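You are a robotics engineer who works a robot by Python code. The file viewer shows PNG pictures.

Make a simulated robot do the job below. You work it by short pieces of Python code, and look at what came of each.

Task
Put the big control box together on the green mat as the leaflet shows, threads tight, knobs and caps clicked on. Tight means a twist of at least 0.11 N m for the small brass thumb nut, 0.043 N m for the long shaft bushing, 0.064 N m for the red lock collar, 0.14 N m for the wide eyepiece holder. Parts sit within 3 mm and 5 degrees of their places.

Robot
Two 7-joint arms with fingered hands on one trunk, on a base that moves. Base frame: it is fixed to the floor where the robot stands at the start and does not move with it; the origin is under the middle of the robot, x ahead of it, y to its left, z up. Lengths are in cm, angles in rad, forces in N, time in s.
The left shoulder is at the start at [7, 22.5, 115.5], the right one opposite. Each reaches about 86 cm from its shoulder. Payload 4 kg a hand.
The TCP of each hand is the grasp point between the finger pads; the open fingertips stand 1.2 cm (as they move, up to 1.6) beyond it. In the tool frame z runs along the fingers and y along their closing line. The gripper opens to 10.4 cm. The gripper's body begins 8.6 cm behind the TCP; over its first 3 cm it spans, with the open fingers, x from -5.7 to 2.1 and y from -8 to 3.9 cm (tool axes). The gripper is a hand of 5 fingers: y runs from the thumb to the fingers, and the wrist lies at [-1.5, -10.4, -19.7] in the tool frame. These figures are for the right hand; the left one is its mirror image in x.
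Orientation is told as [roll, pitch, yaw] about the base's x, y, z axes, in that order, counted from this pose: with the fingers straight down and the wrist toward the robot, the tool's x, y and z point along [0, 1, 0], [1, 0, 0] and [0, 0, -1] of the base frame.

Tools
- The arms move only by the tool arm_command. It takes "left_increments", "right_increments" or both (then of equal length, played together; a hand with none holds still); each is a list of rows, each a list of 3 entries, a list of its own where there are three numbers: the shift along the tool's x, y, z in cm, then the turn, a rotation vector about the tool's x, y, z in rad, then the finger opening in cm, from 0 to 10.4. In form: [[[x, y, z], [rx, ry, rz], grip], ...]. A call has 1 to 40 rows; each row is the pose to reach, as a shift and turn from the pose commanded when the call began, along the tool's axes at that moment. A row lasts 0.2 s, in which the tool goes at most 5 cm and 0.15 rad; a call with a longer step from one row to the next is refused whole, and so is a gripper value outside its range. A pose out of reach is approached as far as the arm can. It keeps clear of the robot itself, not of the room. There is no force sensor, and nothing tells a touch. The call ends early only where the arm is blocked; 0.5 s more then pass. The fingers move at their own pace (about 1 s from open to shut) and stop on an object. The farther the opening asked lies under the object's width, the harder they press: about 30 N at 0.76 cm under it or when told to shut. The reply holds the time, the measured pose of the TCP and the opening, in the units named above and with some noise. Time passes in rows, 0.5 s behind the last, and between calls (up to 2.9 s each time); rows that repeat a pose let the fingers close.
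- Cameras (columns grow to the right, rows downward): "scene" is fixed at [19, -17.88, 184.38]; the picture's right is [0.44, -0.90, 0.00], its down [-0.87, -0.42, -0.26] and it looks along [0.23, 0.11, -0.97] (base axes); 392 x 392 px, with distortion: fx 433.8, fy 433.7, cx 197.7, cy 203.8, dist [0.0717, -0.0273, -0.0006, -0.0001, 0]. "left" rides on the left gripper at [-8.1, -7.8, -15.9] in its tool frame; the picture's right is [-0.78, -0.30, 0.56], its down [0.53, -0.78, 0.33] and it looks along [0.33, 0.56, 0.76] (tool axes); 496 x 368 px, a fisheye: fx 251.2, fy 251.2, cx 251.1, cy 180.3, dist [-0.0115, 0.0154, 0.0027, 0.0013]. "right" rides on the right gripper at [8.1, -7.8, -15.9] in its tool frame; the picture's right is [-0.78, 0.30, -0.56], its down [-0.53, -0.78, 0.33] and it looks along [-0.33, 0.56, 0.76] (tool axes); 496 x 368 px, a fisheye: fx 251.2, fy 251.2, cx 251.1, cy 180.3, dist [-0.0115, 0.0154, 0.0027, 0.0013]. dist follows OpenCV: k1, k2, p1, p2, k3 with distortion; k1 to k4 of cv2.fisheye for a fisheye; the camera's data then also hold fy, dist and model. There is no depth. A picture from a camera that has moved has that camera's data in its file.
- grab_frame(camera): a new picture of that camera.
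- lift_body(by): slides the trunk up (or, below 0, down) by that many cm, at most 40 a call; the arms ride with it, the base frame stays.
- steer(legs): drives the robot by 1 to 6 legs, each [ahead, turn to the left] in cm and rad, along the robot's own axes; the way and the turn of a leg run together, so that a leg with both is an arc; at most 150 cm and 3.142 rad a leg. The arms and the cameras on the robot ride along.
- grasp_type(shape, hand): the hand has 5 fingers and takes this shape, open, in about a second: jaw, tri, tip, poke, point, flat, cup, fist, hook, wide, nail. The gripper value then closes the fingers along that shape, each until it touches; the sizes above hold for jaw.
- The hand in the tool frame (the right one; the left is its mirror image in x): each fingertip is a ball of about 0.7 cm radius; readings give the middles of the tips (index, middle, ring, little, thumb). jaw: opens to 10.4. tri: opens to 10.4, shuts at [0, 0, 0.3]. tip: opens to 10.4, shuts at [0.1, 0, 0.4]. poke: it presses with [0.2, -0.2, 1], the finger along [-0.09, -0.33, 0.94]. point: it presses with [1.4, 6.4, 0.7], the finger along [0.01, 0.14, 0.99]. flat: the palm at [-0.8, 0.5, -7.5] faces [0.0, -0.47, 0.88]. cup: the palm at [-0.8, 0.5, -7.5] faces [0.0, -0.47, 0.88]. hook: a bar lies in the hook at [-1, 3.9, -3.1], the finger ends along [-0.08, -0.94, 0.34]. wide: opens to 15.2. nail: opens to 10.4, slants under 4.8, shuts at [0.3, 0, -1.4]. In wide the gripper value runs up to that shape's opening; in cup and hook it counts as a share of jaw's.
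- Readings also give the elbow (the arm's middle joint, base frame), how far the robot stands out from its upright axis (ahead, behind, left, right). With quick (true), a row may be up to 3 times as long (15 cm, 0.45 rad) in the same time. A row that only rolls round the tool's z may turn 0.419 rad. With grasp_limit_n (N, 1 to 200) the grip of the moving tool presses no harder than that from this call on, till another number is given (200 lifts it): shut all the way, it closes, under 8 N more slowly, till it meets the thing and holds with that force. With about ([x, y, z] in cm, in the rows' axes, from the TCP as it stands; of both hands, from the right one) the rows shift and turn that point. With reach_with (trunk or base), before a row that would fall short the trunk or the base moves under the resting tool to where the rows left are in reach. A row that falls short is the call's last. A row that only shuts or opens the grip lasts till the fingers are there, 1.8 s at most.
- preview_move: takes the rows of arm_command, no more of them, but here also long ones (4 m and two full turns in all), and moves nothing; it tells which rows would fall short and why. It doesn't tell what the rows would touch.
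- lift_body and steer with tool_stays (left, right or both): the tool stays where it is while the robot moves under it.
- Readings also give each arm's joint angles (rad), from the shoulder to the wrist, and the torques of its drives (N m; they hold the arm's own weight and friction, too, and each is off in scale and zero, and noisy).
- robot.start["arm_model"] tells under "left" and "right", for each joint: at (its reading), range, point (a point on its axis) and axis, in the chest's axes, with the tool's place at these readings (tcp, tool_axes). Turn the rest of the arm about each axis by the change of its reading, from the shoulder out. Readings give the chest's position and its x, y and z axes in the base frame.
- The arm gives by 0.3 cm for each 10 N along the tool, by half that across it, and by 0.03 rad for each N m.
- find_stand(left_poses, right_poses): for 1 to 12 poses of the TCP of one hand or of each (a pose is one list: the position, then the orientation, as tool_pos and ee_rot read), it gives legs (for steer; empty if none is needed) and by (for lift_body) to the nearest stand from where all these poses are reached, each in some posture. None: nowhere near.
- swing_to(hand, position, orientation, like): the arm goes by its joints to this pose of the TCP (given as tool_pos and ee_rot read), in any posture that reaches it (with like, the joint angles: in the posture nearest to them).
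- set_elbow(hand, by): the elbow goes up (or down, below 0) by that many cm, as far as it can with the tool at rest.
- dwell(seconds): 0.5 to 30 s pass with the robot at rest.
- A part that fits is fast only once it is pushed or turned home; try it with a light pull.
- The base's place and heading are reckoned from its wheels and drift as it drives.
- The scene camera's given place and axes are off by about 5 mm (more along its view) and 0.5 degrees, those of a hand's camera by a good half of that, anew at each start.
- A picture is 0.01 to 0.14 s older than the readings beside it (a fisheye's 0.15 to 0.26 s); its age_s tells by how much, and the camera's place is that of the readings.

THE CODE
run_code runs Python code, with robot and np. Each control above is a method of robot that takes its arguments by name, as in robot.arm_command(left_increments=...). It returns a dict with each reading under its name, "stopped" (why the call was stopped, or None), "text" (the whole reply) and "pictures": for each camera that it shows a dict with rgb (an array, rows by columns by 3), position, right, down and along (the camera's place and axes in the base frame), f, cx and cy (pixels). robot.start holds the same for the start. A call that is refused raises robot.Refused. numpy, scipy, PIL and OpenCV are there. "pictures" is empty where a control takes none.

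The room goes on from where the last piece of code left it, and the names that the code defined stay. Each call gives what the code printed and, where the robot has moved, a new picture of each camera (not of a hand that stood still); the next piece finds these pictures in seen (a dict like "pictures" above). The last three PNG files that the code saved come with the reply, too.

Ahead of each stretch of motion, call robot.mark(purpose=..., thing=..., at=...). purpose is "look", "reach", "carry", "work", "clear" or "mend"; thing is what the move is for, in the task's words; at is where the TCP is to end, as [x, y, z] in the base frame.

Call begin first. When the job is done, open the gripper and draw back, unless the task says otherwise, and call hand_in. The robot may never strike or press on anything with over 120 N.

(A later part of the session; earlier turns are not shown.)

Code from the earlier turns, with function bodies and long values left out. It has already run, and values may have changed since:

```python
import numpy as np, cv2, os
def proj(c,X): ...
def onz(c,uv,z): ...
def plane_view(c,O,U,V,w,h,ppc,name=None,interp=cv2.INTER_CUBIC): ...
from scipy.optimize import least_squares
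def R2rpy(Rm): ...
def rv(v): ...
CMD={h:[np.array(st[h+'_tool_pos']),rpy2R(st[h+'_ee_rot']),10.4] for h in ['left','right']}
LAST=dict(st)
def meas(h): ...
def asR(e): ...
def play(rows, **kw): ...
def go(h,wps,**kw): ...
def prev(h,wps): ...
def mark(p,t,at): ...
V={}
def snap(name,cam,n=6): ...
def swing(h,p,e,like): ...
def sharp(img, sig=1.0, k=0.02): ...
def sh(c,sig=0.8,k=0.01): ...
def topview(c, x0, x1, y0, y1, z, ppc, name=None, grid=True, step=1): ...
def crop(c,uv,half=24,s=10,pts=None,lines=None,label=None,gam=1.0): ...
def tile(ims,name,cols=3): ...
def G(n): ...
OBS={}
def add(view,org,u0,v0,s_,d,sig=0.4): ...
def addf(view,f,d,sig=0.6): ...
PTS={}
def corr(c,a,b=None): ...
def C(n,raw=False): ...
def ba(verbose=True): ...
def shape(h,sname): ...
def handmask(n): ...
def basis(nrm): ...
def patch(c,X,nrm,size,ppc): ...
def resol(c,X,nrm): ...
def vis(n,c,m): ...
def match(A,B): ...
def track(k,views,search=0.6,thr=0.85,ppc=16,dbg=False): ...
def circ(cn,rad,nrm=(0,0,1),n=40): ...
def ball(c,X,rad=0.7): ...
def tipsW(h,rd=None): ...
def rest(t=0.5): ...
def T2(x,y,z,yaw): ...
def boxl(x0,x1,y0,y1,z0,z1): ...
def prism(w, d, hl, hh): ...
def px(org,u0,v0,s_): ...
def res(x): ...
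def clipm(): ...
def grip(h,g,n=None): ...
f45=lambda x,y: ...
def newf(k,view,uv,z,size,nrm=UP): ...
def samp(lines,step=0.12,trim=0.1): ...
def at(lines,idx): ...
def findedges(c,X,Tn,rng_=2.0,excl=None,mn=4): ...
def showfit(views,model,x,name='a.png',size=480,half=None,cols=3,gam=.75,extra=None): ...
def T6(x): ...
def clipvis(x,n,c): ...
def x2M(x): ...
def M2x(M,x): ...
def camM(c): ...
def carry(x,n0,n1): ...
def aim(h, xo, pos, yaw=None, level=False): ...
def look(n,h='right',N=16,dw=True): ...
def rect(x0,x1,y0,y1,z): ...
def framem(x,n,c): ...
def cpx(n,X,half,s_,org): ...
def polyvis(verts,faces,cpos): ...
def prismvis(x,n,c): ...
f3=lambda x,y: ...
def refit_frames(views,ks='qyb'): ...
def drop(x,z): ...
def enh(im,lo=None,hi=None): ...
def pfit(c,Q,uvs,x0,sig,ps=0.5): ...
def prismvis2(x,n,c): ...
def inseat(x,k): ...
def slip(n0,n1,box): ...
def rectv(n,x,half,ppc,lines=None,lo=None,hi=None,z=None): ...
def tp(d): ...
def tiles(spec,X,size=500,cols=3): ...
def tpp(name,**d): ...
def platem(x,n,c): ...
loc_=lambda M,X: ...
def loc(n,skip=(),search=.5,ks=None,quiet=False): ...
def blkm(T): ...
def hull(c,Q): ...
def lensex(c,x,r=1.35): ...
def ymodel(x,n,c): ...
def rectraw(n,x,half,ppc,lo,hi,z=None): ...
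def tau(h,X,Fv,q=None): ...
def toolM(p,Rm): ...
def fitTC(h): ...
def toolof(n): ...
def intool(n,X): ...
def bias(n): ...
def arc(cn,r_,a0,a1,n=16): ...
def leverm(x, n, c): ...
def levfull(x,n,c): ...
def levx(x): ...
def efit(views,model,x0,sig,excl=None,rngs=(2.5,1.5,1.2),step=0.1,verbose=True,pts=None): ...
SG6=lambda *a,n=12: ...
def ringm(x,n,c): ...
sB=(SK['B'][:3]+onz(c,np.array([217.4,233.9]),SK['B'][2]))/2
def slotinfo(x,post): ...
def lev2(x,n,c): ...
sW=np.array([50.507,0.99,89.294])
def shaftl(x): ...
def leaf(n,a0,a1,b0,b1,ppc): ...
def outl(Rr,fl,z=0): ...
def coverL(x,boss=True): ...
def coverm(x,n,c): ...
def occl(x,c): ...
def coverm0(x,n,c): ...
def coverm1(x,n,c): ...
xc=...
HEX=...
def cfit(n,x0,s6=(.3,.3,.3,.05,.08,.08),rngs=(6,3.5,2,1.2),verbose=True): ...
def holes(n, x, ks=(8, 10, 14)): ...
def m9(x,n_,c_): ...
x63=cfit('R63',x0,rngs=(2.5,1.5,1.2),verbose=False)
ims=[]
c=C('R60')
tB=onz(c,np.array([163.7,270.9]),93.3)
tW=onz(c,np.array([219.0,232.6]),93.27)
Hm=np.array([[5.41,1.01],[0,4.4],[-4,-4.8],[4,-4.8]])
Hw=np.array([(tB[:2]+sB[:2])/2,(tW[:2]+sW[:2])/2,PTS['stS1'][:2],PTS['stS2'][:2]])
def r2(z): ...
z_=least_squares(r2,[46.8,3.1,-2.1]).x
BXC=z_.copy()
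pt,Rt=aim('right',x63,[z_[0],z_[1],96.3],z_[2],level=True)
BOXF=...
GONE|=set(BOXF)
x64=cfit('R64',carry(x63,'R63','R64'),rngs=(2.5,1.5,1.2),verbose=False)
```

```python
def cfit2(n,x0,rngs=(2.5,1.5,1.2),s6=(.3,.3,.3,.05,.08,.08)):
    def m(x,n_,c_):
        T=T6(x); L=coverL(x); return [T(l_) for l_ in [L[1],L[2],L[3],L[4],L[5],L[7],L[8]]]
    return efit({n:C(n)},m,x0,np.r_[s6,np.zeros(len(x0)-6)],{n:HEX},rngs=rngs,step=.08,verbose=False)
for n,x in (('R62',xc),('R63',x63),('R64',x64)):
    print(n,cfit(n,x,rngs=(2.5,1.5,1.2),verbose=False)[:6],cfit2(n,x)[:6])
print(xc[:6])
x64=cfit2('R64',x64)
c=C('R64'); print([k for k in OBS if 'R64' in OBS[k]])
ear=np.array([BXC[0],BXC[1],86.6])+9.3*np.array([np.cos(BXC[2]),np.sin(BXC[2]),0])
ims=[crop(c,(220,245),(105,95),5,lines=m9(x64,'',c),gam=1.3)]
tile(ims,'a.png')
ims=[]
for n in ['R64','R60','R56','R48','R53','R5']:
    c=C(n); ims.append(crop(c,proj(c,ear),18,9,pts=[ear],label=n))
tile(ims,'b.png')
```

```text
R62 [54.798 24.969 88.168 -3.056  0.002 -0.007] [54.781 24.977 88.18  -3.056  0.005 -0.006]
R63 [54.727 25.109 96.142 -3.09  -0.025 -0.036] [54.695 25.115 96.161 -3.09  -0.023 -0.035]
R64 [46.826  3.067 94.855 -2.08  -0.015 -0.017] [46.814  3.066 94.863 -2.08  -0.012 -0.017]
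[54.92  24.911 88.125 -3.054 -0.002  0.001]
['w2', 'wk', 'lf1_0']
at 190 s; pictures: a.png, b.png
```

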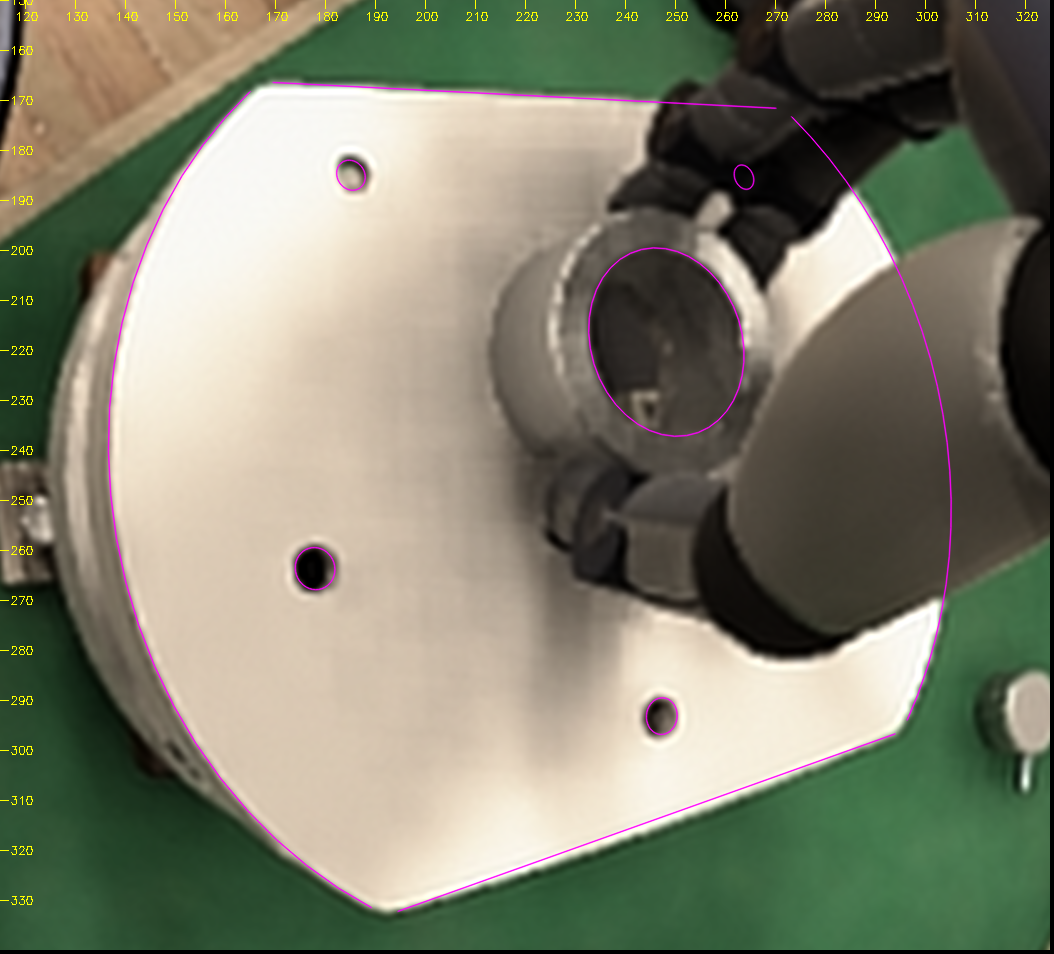

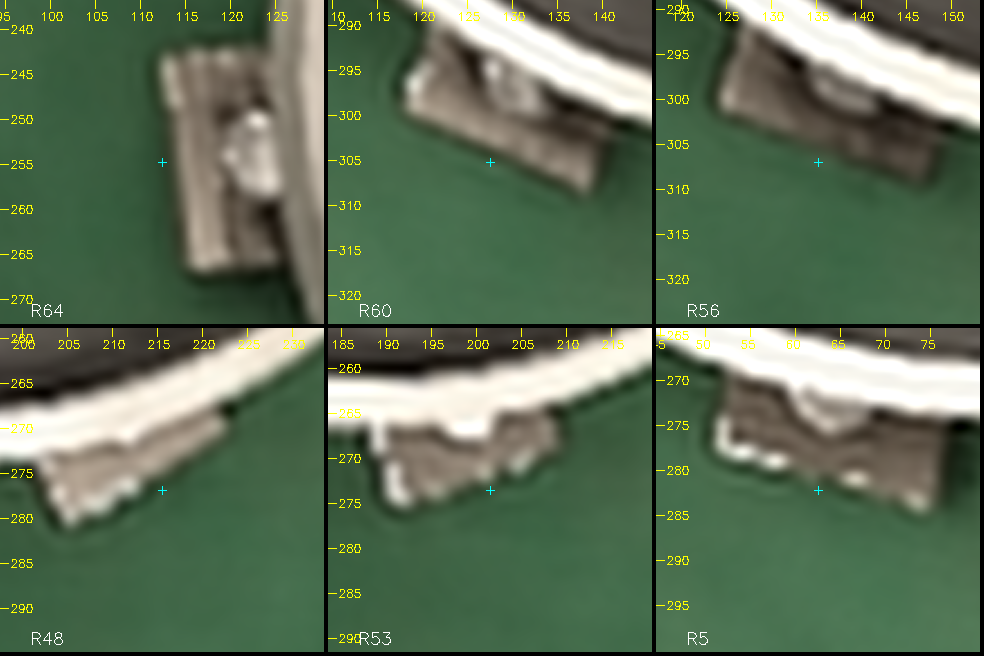

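```python
def earm(x,n,c):
    T=T6(x); d_,w_=x[6:8]
    return [T([(d_-.5,w_,0),(d_-.1,w_,0)]),T([(d_,w_-.1,0),(d_,-w_+.1,0)]),T([(d_-.5,-w_,0),(d_-.1,-w_,0)])]
xe=np.array([BXC[0],BXC[1],86.7,BXC[2],0,0,9.05,1.25])
EV={n:C(n) for n in ['R60','R56','R48','R53','R5','R59']}
xe=efit(EV,earm,xe,[0,0,.3,0,0,0,.3,.2])
for n in list(EV)+['R64']:
    x_=efit({n:C(n)},earm,xe,[.2,.2,0,0,0,0,0,0],verbose=False); print(n,x_[:2]-xe[:2])
showfit({**EV,'R64':C('R64')},earm,xe,size=300,cols=4)
```

```text
fit [46.71   3.221 86.424 -2.099  0.     0.     9.134  1.167] 
  sd [0.    0.    0.041 0.    0.    0.    0.006 0.01 ] rms 0.63 n 140
R60 [-0.022  0.021]
R56 [-0.004  0.021]
R48 [-0.006 -0.002]
R53 [-0.039 -0.016]
R5 [-0.039 -0.055]
R59 [0.003 0.018]
R64 [0.005 0.038]
at 190 s; pictures: a.png
```

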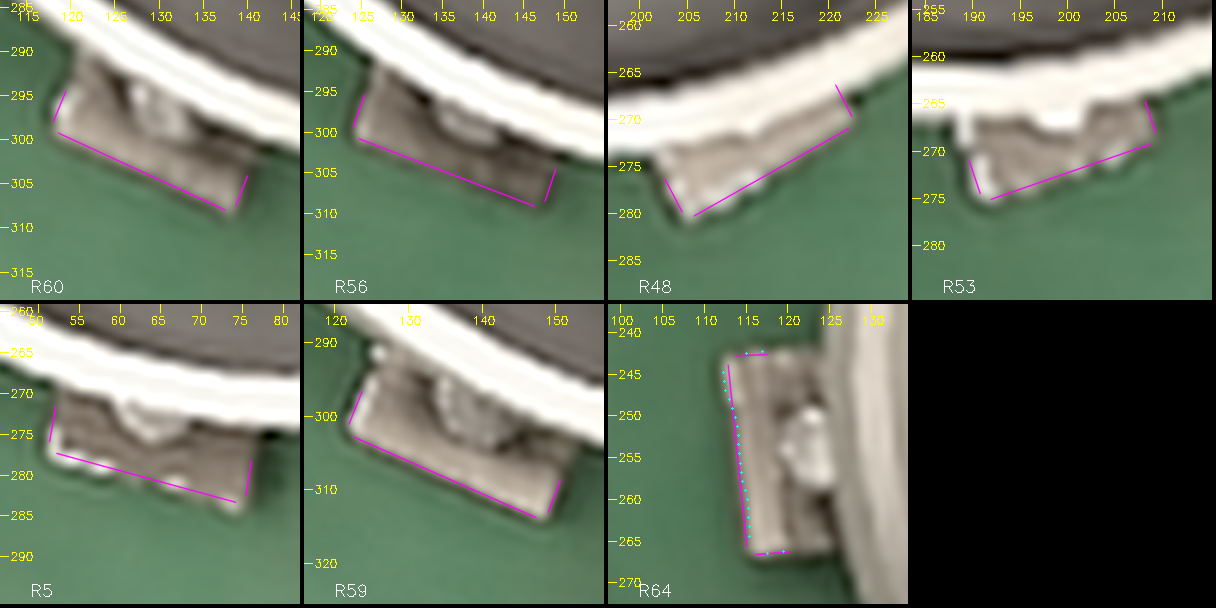

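```python
xo=x64.copy(); xo[4]-=.004; xo[5]+=.005
pt,Rt=aim('right',xo,[BXC[0],BXC[1]+.015,93.95],BXC[2],level=True)
go('right',[(pt,Rt,None,.3)])
look('R65'); loc('R65')
x65=cfit2('R65',carry(x64,'R64','R65')); print(x65[:6],carry(x64,'R64','R65')[:6])
TOPS=[np.r_[tB[:2],93.3],np.r_[tW[:2],93.27],PTS['stS2'],PTS['stS1']]
def holeview(n,x,name='a.png'):
    c=C(n); ims=[]
    for ov in (1,0):
        for k,t_ in zip((8,10,14),TOPS):
            X=T6(x)([xc[k],xc[k+1],0]); r_=.32 if k<12 else .26
            ims.append(crop(c,proj(c,X),11,18,lines=[circ(X,r_),(circ(X-[0,0,.35],r_),3),(circ(t_,.24 if k<12 else .2),1)] if ov else None,label=n,gam=.8))
    tile(ims,name,3)
    print('hole-shaft',[np.round((T6(x)([*h_,0])-t_),2) for h_,t_ in zip(Hm[[0,1,3,2]],TOPS)])
holeview('R65',x65)
```

```text
right t 190.7 pos [45.37  4.17 95.39] rpy [-0.063, 0.005, 2.021] gap 3.17 | err [-0.089  0.022 -0.087] [ 2  1 -1] q [ 1.403  0.387 -1.353  1.642  1.848 -1.248 -0.852] chest [  0.02   0.04 115.47] 
R65 feats 2 view corr [ 0.025  0.021 -0.011] [-1.231  1.38  -0.439] rms 0.15
[46.799  3.241 93.967 -2.096  0.004 -0.002] [46.797  3.24  93.972 -2.096  0.005  0.001]
hole-shaft [array([0.08, 0.02, 0.68]), array([0.08, 0.03, 0.71]), array([ 0.1, -0. ,  0.7]), array([0.08, 0.03, 0.68])]
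at 191 s; pictures: scene, right, a.png
```

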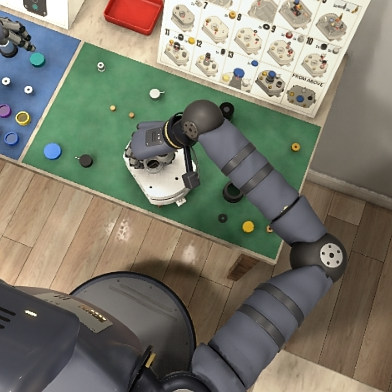

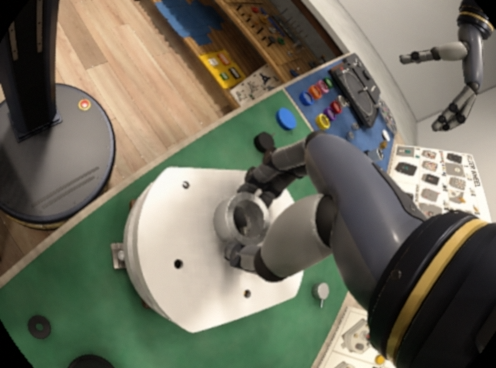

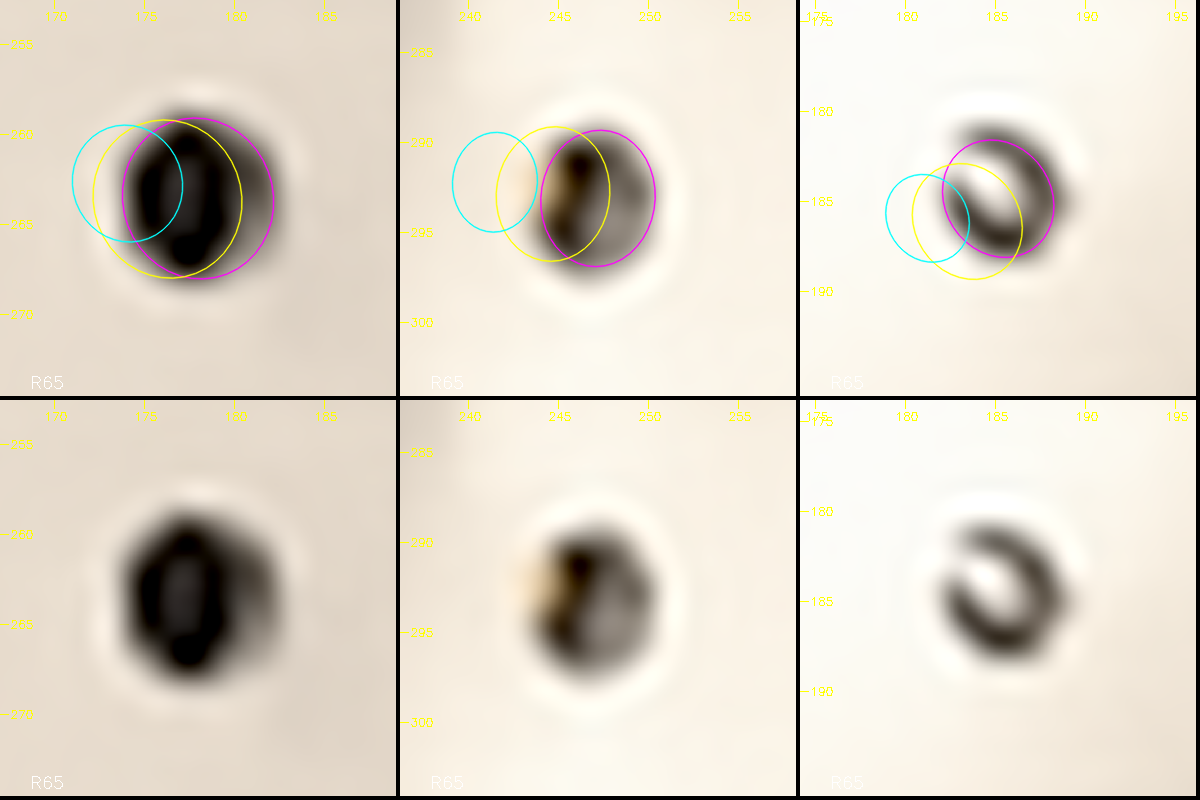

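```python
def earoff(n): return efit({n:C(n)},earm,xe,[.2,.2,0,0,0,0,0,0],verbose=False)[:2]-xe[:2]
eo=earoff('R65'); print(eo)
d=np.r_[BXC[:2]+eo*.6-x65[:2],-.37]; print(d)
go('right',[(CMD['right'][0]+d,None,None,.15)])
look('R66'); loc('R66'); print(earoff('R66'))
x66=cfit2('R66',carry(x65,'R65','R66')); print(x66[:6],carry(x65,'R65','R66')[:6])
print(V['R65']['read']['right_joint torques'] if 'right_joint torques' in LAST else [k for k in LAST])
holeview('R66',x66)
```

```text
[-0.005  0.01 ]
[-0.092 -0.014 -0.37 ]
right t 192.1 pos [45.21  4.3  95.08] rpy [-0.063, 0.005, 2.021] gap 3.16 | err [-0.157  0.166 -0.027] [ 2  1 -1] q [ 1.396  0.391 -1.354  1.648  1.843 -1.243 -0.852] chest [  0.01   0.05 115.47] 
R66 feats 2 view corr [-0.001  0.013  0.006] [-0.162 -0.306  0.273] rms 0.11
[ 0.001 -0.021]
[46.643  3.14  93.707 -2.103  0.004 -0.007] [46.674  3.157 93.687 -2.095  0.003 -0.003]
[18.88, -0.36, 9.13, 1.41, 0.64, 0.76, 0.01]
hole-shaft [array([-0.11, -0.07,  0.45]), array([-0.09, -0.1 ,  0.45]), array([-0.06, -0.06,  0.46]), array([-0.04, -0.06,  0.4 ])]
at 193 s; pictures: scene, right, a.png
```

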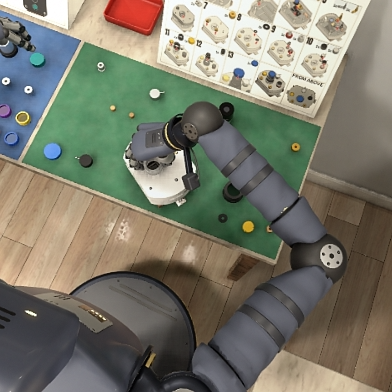

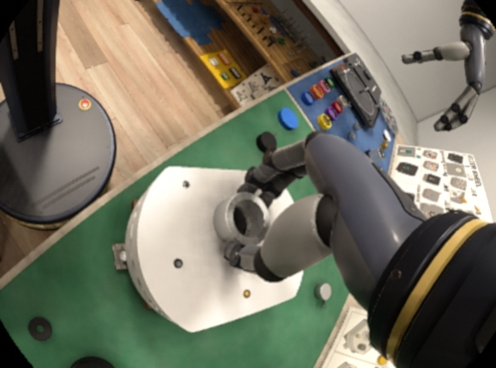

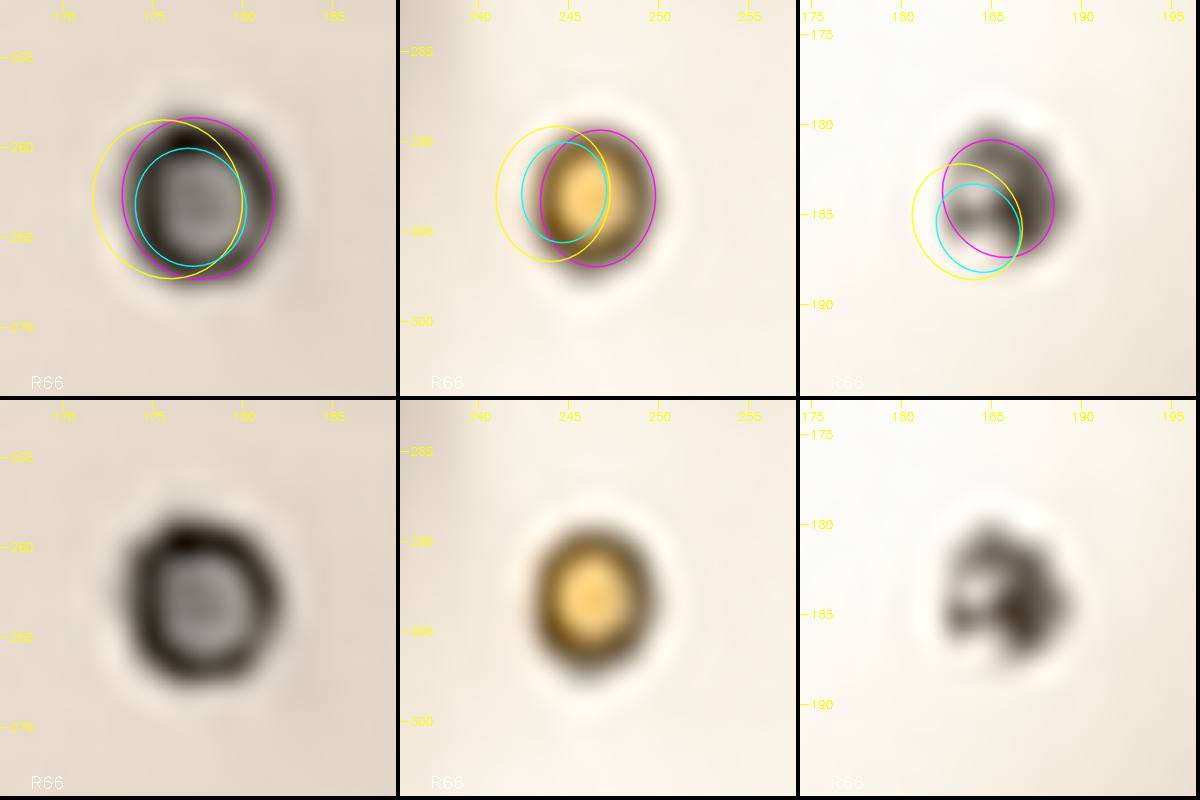

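```python
TQ=lambda n:np.array(V[n]['read'][V[n]['cam']+'_joint torques'])
p0=CMD['right'][0].copy()
go('right',[(p0+[.07,.08,0],None,None,.15),(p0+[.07,.08,-.33],None,None,.12)])
look('R67'); loc('R67'); print(earoff('R67'))
x67=cfit2('R67',carry(x66,'R66','R67')); print(x67[:6],carry(x66,'R66','R67')[:6])
for n in ('R65','R66','R67'): print(TQ(n))
holeview('R67',x67)
```

```text
right t 193.8 pos [45.36  4.22 94.75] rpy [-0.063, 0.008, 2.021] gap 3.18 | err [-0.077  0.006 -0.027] [-1 -1 -1] q [ 1.389  0.387 -1.356  1.642  1.84  -1.241 -0.857] chest [  0.02   0.06 115.46] 
R67 feats 1 view corr [ 0.027  0.027 -0.022] [-2.031  1.847 -0.232] rms 0.1
[-0.077  0.078]
[46.681  3.298 93.266 -2.113  0.009 -0.009] [46.697  3.295 93.276 -2.108  0.006 -0.006]
[18.88 -0.36  9.13  1.41  0.64  0.76  0.01]
[18.41 -0.21  9.31  1.56  0.61  0.76 -0.03]
[18.58 -0.3   9.17  1.89  0.63  0.78  0.  ]
hole-shaft [array([-0.12,  0.1 ,  0.02]), array([-0.08,  0.02,  0.04]), array([-0.03,  0.16,  0.  ]), array([ 0.06,  0.12, -0.08])]
at 194 s; pictures: scene, right, a.png
```

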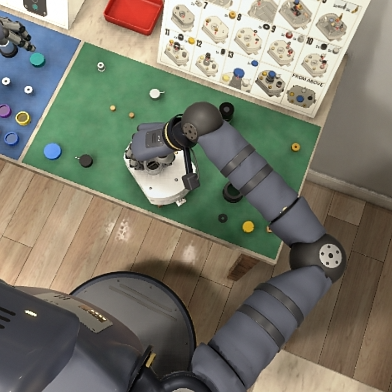

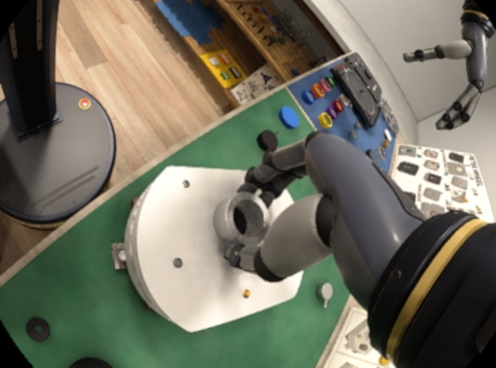

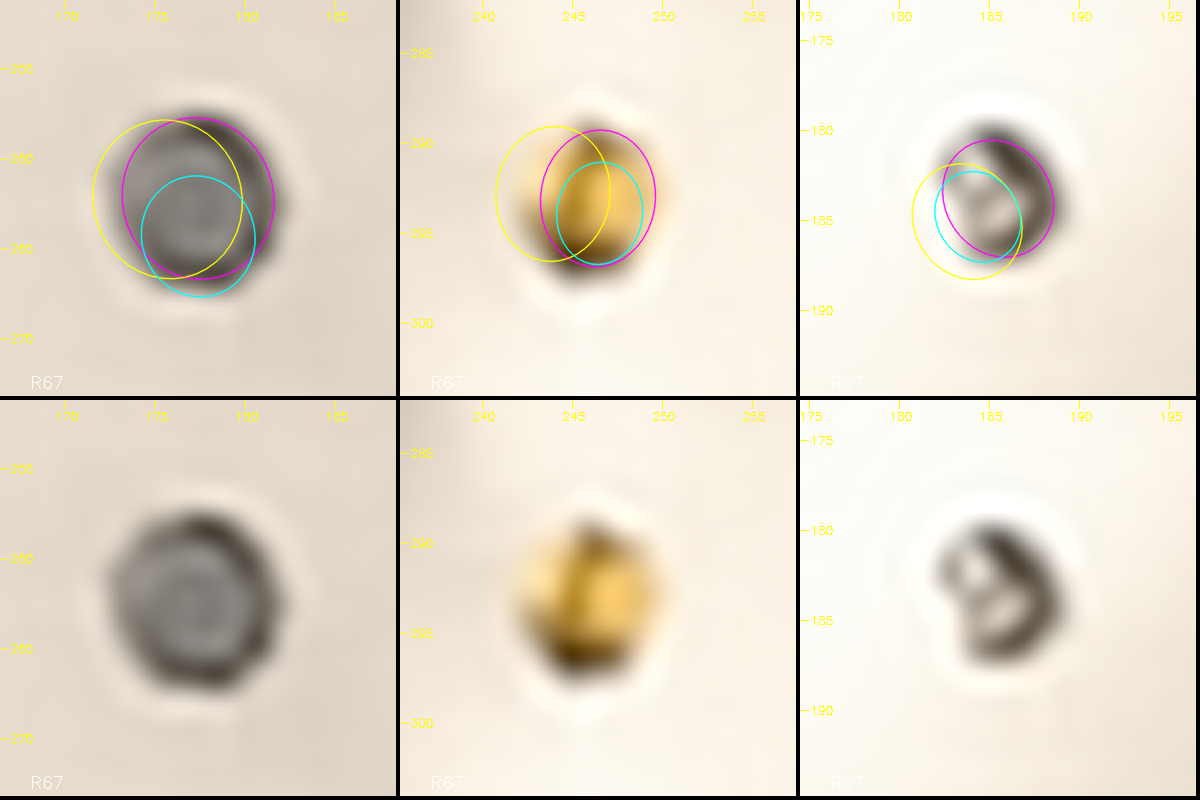

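```python
p0=CMD['right'][0].copy()
go('right',[(p0+[0,-.02,-1.3],None,None,.2)])
look('R68'); loc('R68'); print(earoff('R68'))
x68=cfit2('R68',carry(x67,'R67','R68')); print(x68[:6],carry(x67,'R67','R68')[:6])
print(TQ('R68'))
c=C('R68'); tile([crop(c,(210,245),(105,95),5,lines=m9(x68,'',c),gam=1.3)],'a.png')
```

```text
right t 196.0 pos [45.48  4.27 93.54] rpy [-0.064, 0.005, 2.02] gap 3.18 | err [0.043 0.076 0.063] [ 2  0 -2] q [ 1.368  0.387 -1.365  1.641  1.822 -1.227 -0.869] chest [  0.01   0.05 115.47] 
R68 feats 1 view corr [ 0.019  0.018 -0.016] [-1.343  1.258 -0.13 ] rms 0.06
[-0.044 -0.057]
[46.706  3.152 92.144 -2.11   0.008 -0.002] [46.705  3.183 92.103 -2.11   0.009 -0.009]
[18.1  -0.97  8.26  1.91  0.49  0.62  0.  ]
at 196 s; pictures: scene, right, a.png
```

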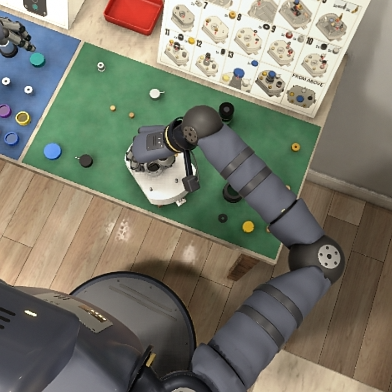

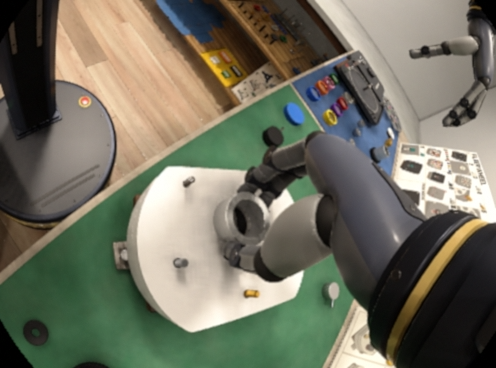

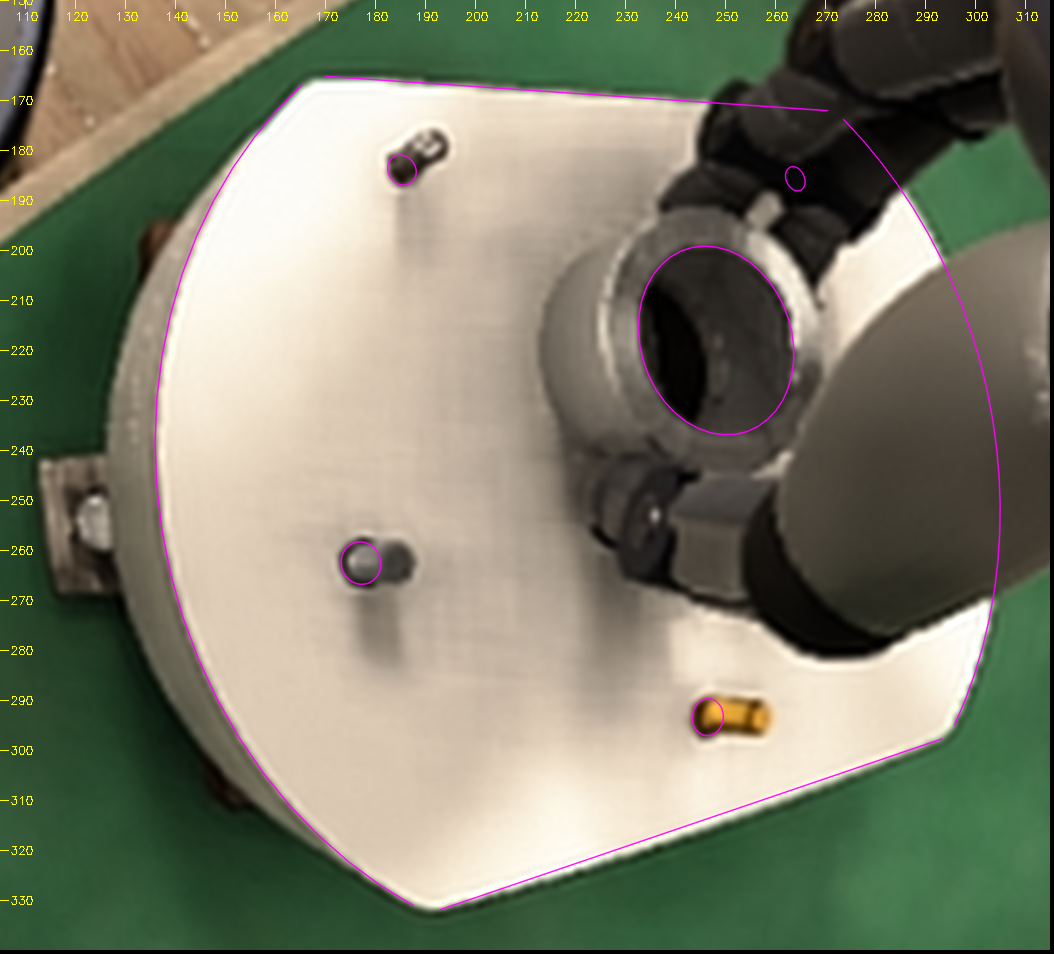

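```python
p0=CMD['right'][0].copy()
mark('work','cover',p0-[0,0,.5])
go('right',[(p0+[0,0,-.5],None,None,.17)])
look('R69'); loc('R69')
x69=cfit2('R69',carry(x68,'R68','R69')); print(x69[:6],carry(x68,'R68','R69')[:6]); print(TQ('R69'))
mark('clear','cover',p0+[0,0,6])
go('right',[(p0+[0,0,-.1],None,5.6),(p0+[0,0,2.5],None,5.6,1.5),(p0+[.5,-1,6],[0,0,1.9],None,2.5)])
look('R70'); loc('R70')
x70=efit({'R70':C('R70')},m9,np.r_[BXC[:2],92.05,BXC[2],0,0,xc[6:]],np.r_[.2,.2,.2,.03,.02,.02,np.zeros(24)],{'R70':[[(235,160),(262,135),(330,120),(420,200),(420,300),(300,290),(215,290),(215,250),(262,243),(275,215),(240,195)]]},verbose=False); print(x70[:6])
c=C('R70'); tile([crop(c,(190,230),(105,95),5,lines=m9(x70,'',c),gam=1.3)],'a.png')
```

```text
right t 197.2 pos [45.43  4.29 93.5 ] rpy [-0.064, 0.004, 2.019] gap 3.17 | err [-0.007  0.096  0.523] [ 3  0 -3] q [ 1.365  0.389 -1.365  1.641  1.82  -1.223 -0.869] chest [ -0.08  -0.03 115.33] 
R69 feats 1 view corr [-0.016  0.015 -0.002] [-0.848 -0.782  0.692] rms 0.04
[46.719  3.184 92.2   -2.106  0.011 -0.006] [46.683  3.196 92.149 -2.111  0.006 -0.001]
[14.03  0.7   5.34  0.98 -0.09  0.12 -0.19]
right t 199.2 pos [46.01  3.16 99.49] rpy [-0.001, 0.006, 1.902] gap 5.66 | err [ 0.073 -0.034  0.013] [-5 -3  2] q [ 1.463  0.405 -1.314  1.632  1.894 -1.293 -0.71 ] chest [ -0.05   0.01 115.7 ] 
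R70 feats 2 view corr [0.03  0.034 0.009] [-1.764  2.126 -0.283] rms 0.07
[46.731  3.192 92.096 -2.1    0.007 -0.001]
at 200 s; pictures: scene, right, a.png
```

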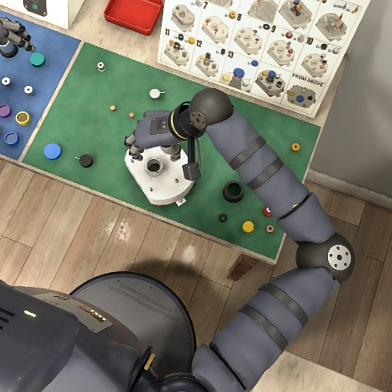

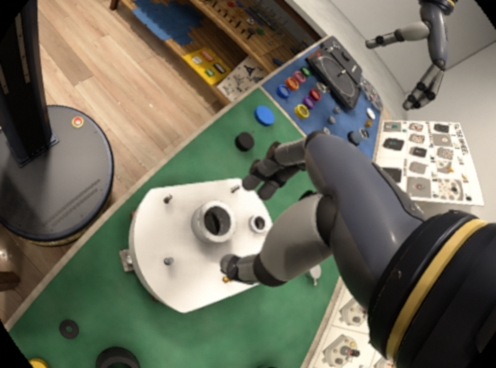

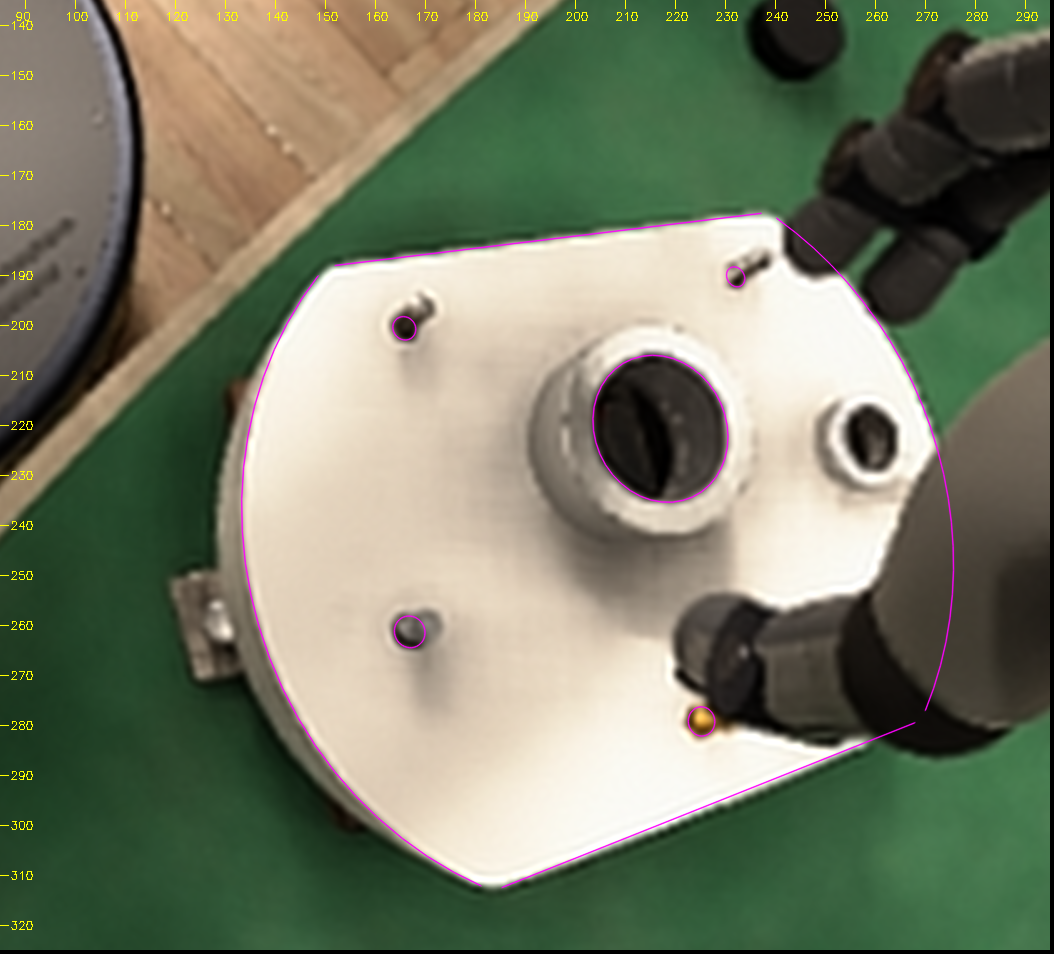

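```python
def best(X,k=6,cam='right',mind=3):
    out=[]
    for n in V:
        if V[n]['cam']!=cam: continue
        c=C(n,True); d=np.array(X)-c['position']
        if d@c['along']/np.linalg.norm(d)<.45: continue
        uv=proj(c,np.array(X,float))
        if not(12<uv[0]<484 and 12<uv[1]<356): continue
        if not vis(n,c,proj(c,circ(X,1.0))): continue
        out.append((np.linalg.norm(d),n,c['position']))
    out.sort(key=lambda a:a[0]); sel=[]
    for o in out:
        if all(np.linalg.norm(o[2]-s_[2])>mind for s_ in sel): sel.append(o)
    return [s_[1] for s_ in sel[:k]]
ims=[]
for nm,X in [('n2',PTS['n2']),('n1',PTS['n1']),('w1',PTS['w1']),('collar',[48.8,-23.3,87.5])]:
    bs=best(X); print(nm,bs)
    for n in (bs+bs*6)[:6]:
        c=C(n); k_=251/np.linalg.norm(np.array(X)-c['position']); ims.append(crop(c,proj(c,np.array(X)),2.4*k_,115/(2.4*k_),label=nm+' '+n,gam=.9))
tile(ims,'a.png',6)
```

```text
n2 ['R46', 'R2', 'R44', 'R5', 'R8', 'R0']
n1 ['R3', 'R1', 'R2', 'R5', 'R27', 'R34']
w1 ['R25', 'R40', 'R2', 'R46', 'R59', 'R8']
collar ['R45', 'R44', 'R49', 'R53', 'R0']
at 200 s; pictures: a.png
```

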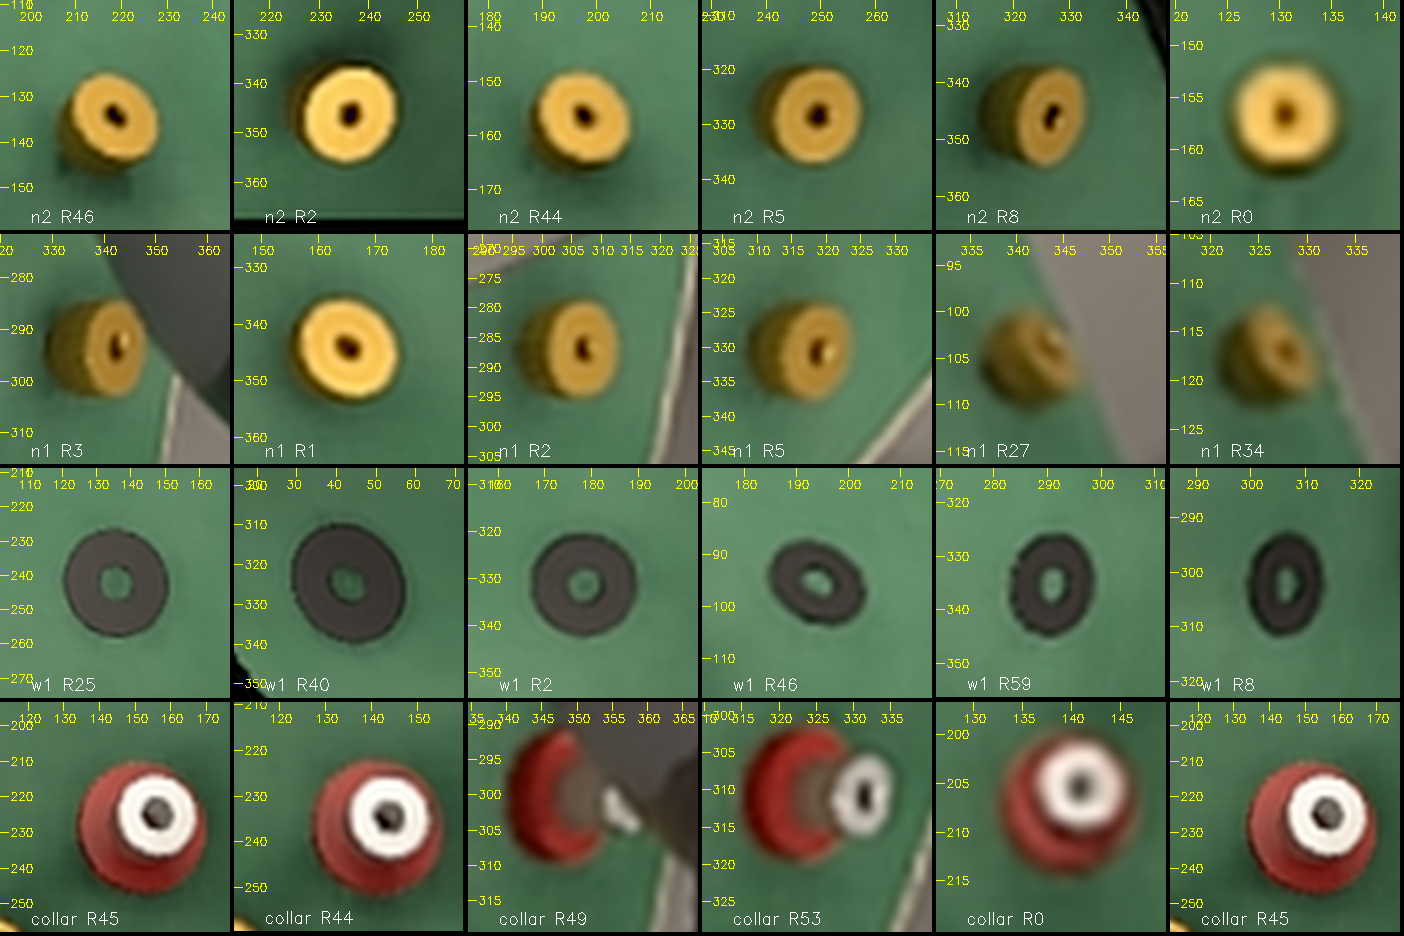

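```python
def nearhalf(x,c,z,r_,frac=.8):
    M=x2M(x); cp=np.linalg.solve(M,np.r_[c['position'],1])[:3]; a0=np.arctan2(cp[1],cp[0]); hh=np.arccos(min(1,r_/max(r_,np.hypot(*cp[:2]))))
    return T6(x)(arc((0,0,z),r_,a0-max(.05,hh*frac),a0+max(.05,hh*frac),20))
def sides(x,c,z0,z1,r_):
    M=x2M(x); cp=np.linalg.solve(M,np.r_[c['position'],1])[:3]; a0=np.arctan2(cp[1],cp[0]); hh=np.arccos(min(1,r_/max(r_,np.hypot(*cp[:2]))))
    return [T6(x)([(r_*np.cos(a0+s_*hh),r_*np.sin(a0+s_*hh),z) for z in (z0,z1)]) for s_ in (-1,1)]
def cylm(x,n,c):
    # origin: middle of the top face; x[6] radius, x[7] bore radius, x[8] height
    T=T6(x); L=[T(circ((0,0,0),x[6]))]
    if x[7]>0: L.append(T(circ((0,0,0),x[7])))
    if x[8]>.3: L+=[nearhalf(x,c,-x[8],x[6])]+sides(x,c,-.15,-x[8]+.15,x[6])
    return L
def cyl0(X,r_,b_,h_): return np.r_[X,0,0,0,r_,b_,h_]
PART={}
for k,X,vv,dm in [('n2',PTS['n2'],['R46','R2','R44','R5','R8'],(1.0,.24,1.3)),('n1',PTS['n1'],['R1','R2','R5','R3'],(1.0,.24,1.3)),('w1',PTS['w1'],['R25','R40','R2','R46','R59','R8'],(1.05,.35,0)),('w2',PTS['w2'],best(PTS['w2'])[:5],(1.05,.35,0))]:
    vw={n:C(n) for n in vv}; print(k,vv)
    PART[k]=efit(vw,cylm,cyl0(X,*dm),[.2,.2,.2,0,0,0,.1,.1,.2*(dm[2]>0)],step=.06)
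    if k=='n2': showfit(vw,cylm,PART[k],size=260,cols=5)
    if k=='w2': showfit(vw,cylm,PART[k],'b.png',size=260,cols=5)
snap('L5','left',24); snap('S5','scene',24)
tw=tipsW('right'); print(tw)
ims=[]
for n in ['L5','S5']:
    c=C(n); ims.append(crop(c,proj(c,meas('right')[0]+[0,0,3]),45,7,lines=[ball(c,t_) for t_ in tw],label=n,gam=.7))
tile(ims,'c.png')
```

```text
n2 ['R46', 'R2', 'R44', 'R5', 'R8']
fit [ 57.462 -16.285  87.532   0.      0.      0.      0.979   0.242   0.932] 
  sd [0.004 0.003 0.005 0.    0.    0.    0.003 0.005 0.011] rms 0.46 n 875
n1 ['R1', 'R2', 'R5', 'R3']
fit [ 66.64  -22.879  87.518   0.      0.      0.      0.976   0.238   0.978] 
  sd [0.006 0.01  0.012 0.    0.    0.    0.003 0.008 0.014] rms 0.55 n 696
w1 ['R25', 'R40', 'R2', 'R46', 'R59', 'R8']
fit [ 56.773 -10.76   86.221   0.      0.      0.      1.108   0.299   0.   ] 
  sd [0.003 0.002 0.005 0.    0.    0.    0.002 0.004 0.   ] rms 0.39 n 872
w2 ['R46', 'R37', 'R41', 'R66', 'R44']
fit [ 43.245 -14.631  86.231   0.      0.      0.      1.113   0.3     0.   ] 
  sd [0.003 0.003 0.006 0.    0.    0.    0.002 0.004 0.   ] rms 0.52 n 722
[[ 44.14    6.238  99.047]
 [ 45.801   6.821  99.001]
 [ 48.573   3.288 105.029]
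 [ 49.792   3.704 105.832]
 [ 47.155  -0.2    99.111]]
at 200 s; pictures: a.png, b.png, c.png
```

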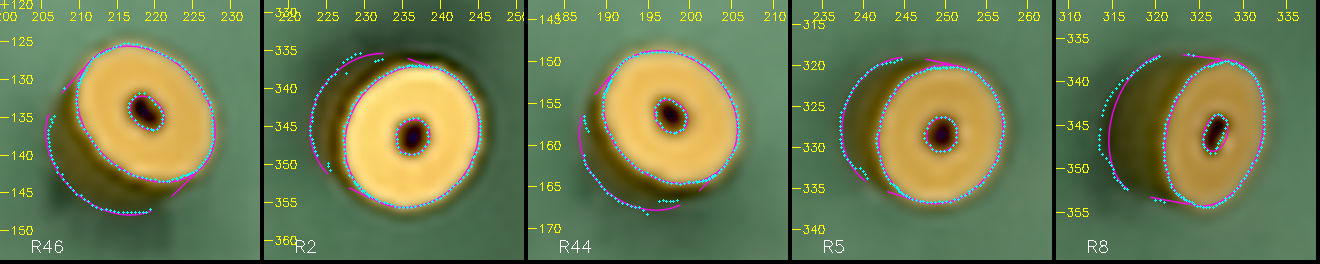

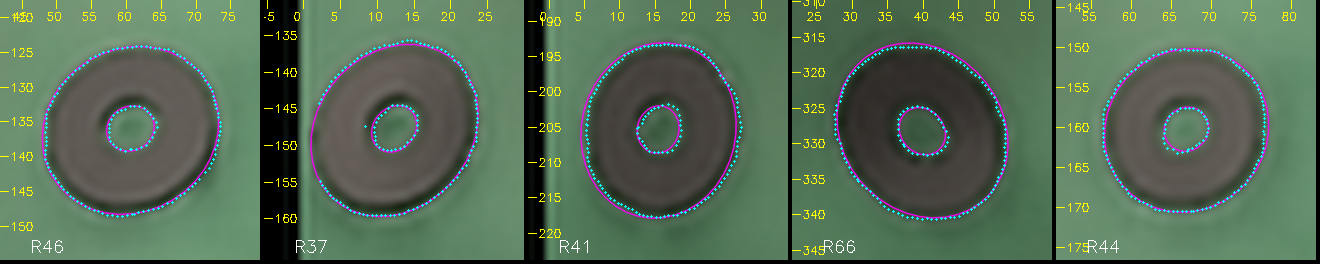

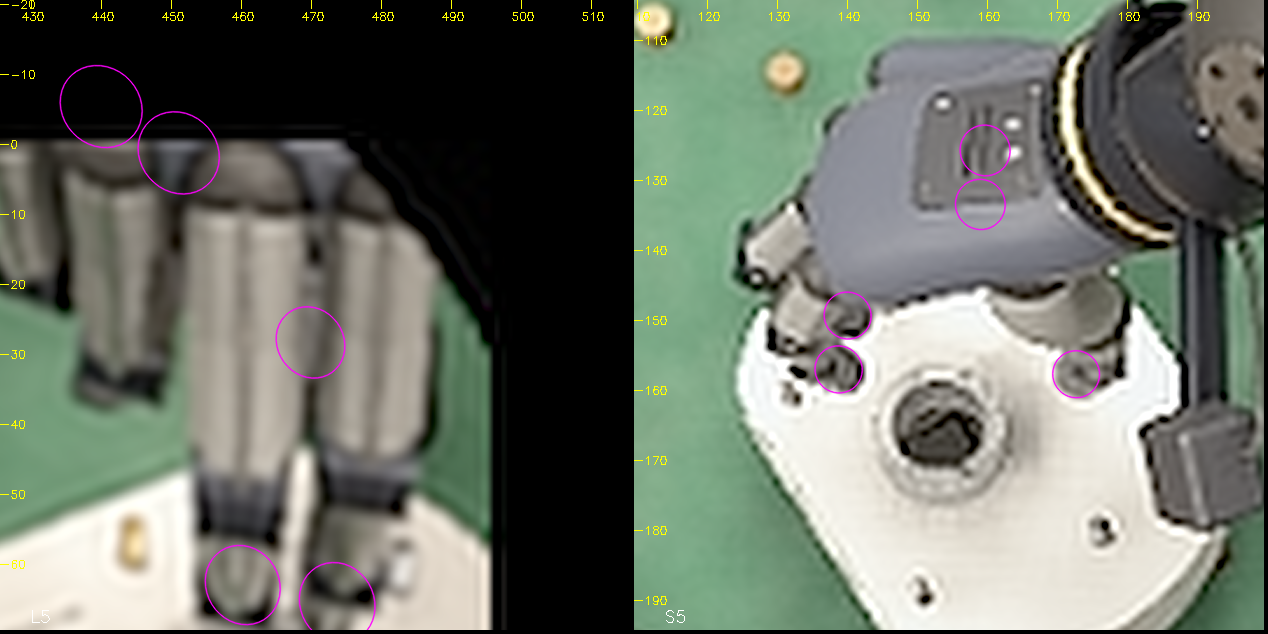

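```python
def sideview(n,xp=0.8,y0=-8,y1=8,z0=-8,z1=2,ppc=45):
    c=C(n); M=toolof(n)
    im=plane_view(c,(M@[xp,y0,z0,1])[:3],M[:3,1],M[:3,2],y1-y0,z1-z0,ppc,None,cv2.INTER_LANCZOS4)
    im=(255*(im/255.)**.7).astype(np.uint8)
    for y in range(y0,y1): cv2.line(im,(int((y-y0)*ppc),0),(int((y-y0)*ppc),8),(255,255,0)); cv2.putText(im,str(y),(int((y-y0)*ppc)-5,20),0,.4,(255,255,0))
    for z in range(z0,z1): cv2.line(im,(0,int((z-z0)*ppc)),(8,int((z-z0)*ppc)),(255,255,0)); cv2.putText(im,str(z),(10,int((z-z0)*ppc)+4),0,.4,(255,255,0))
    for t_ in V[n]['read'][V[n]['cam']+'_fingertips']: cv2.circle(im,(int((t_[1]-y0)*ppc),int((t_[2]-z0)*ppc)),int(.7*ppc),(255,0,255),1)
    cv2.putText(im,n,(40,40),0,.6,(255,255,255)); return im
tile([sideview('R68',.8),sideview('R68',0),sideview('R57',.3),sideview('R61',.8)],'a.png',2)
```

```text
at 200 s; pictures: a.png
```

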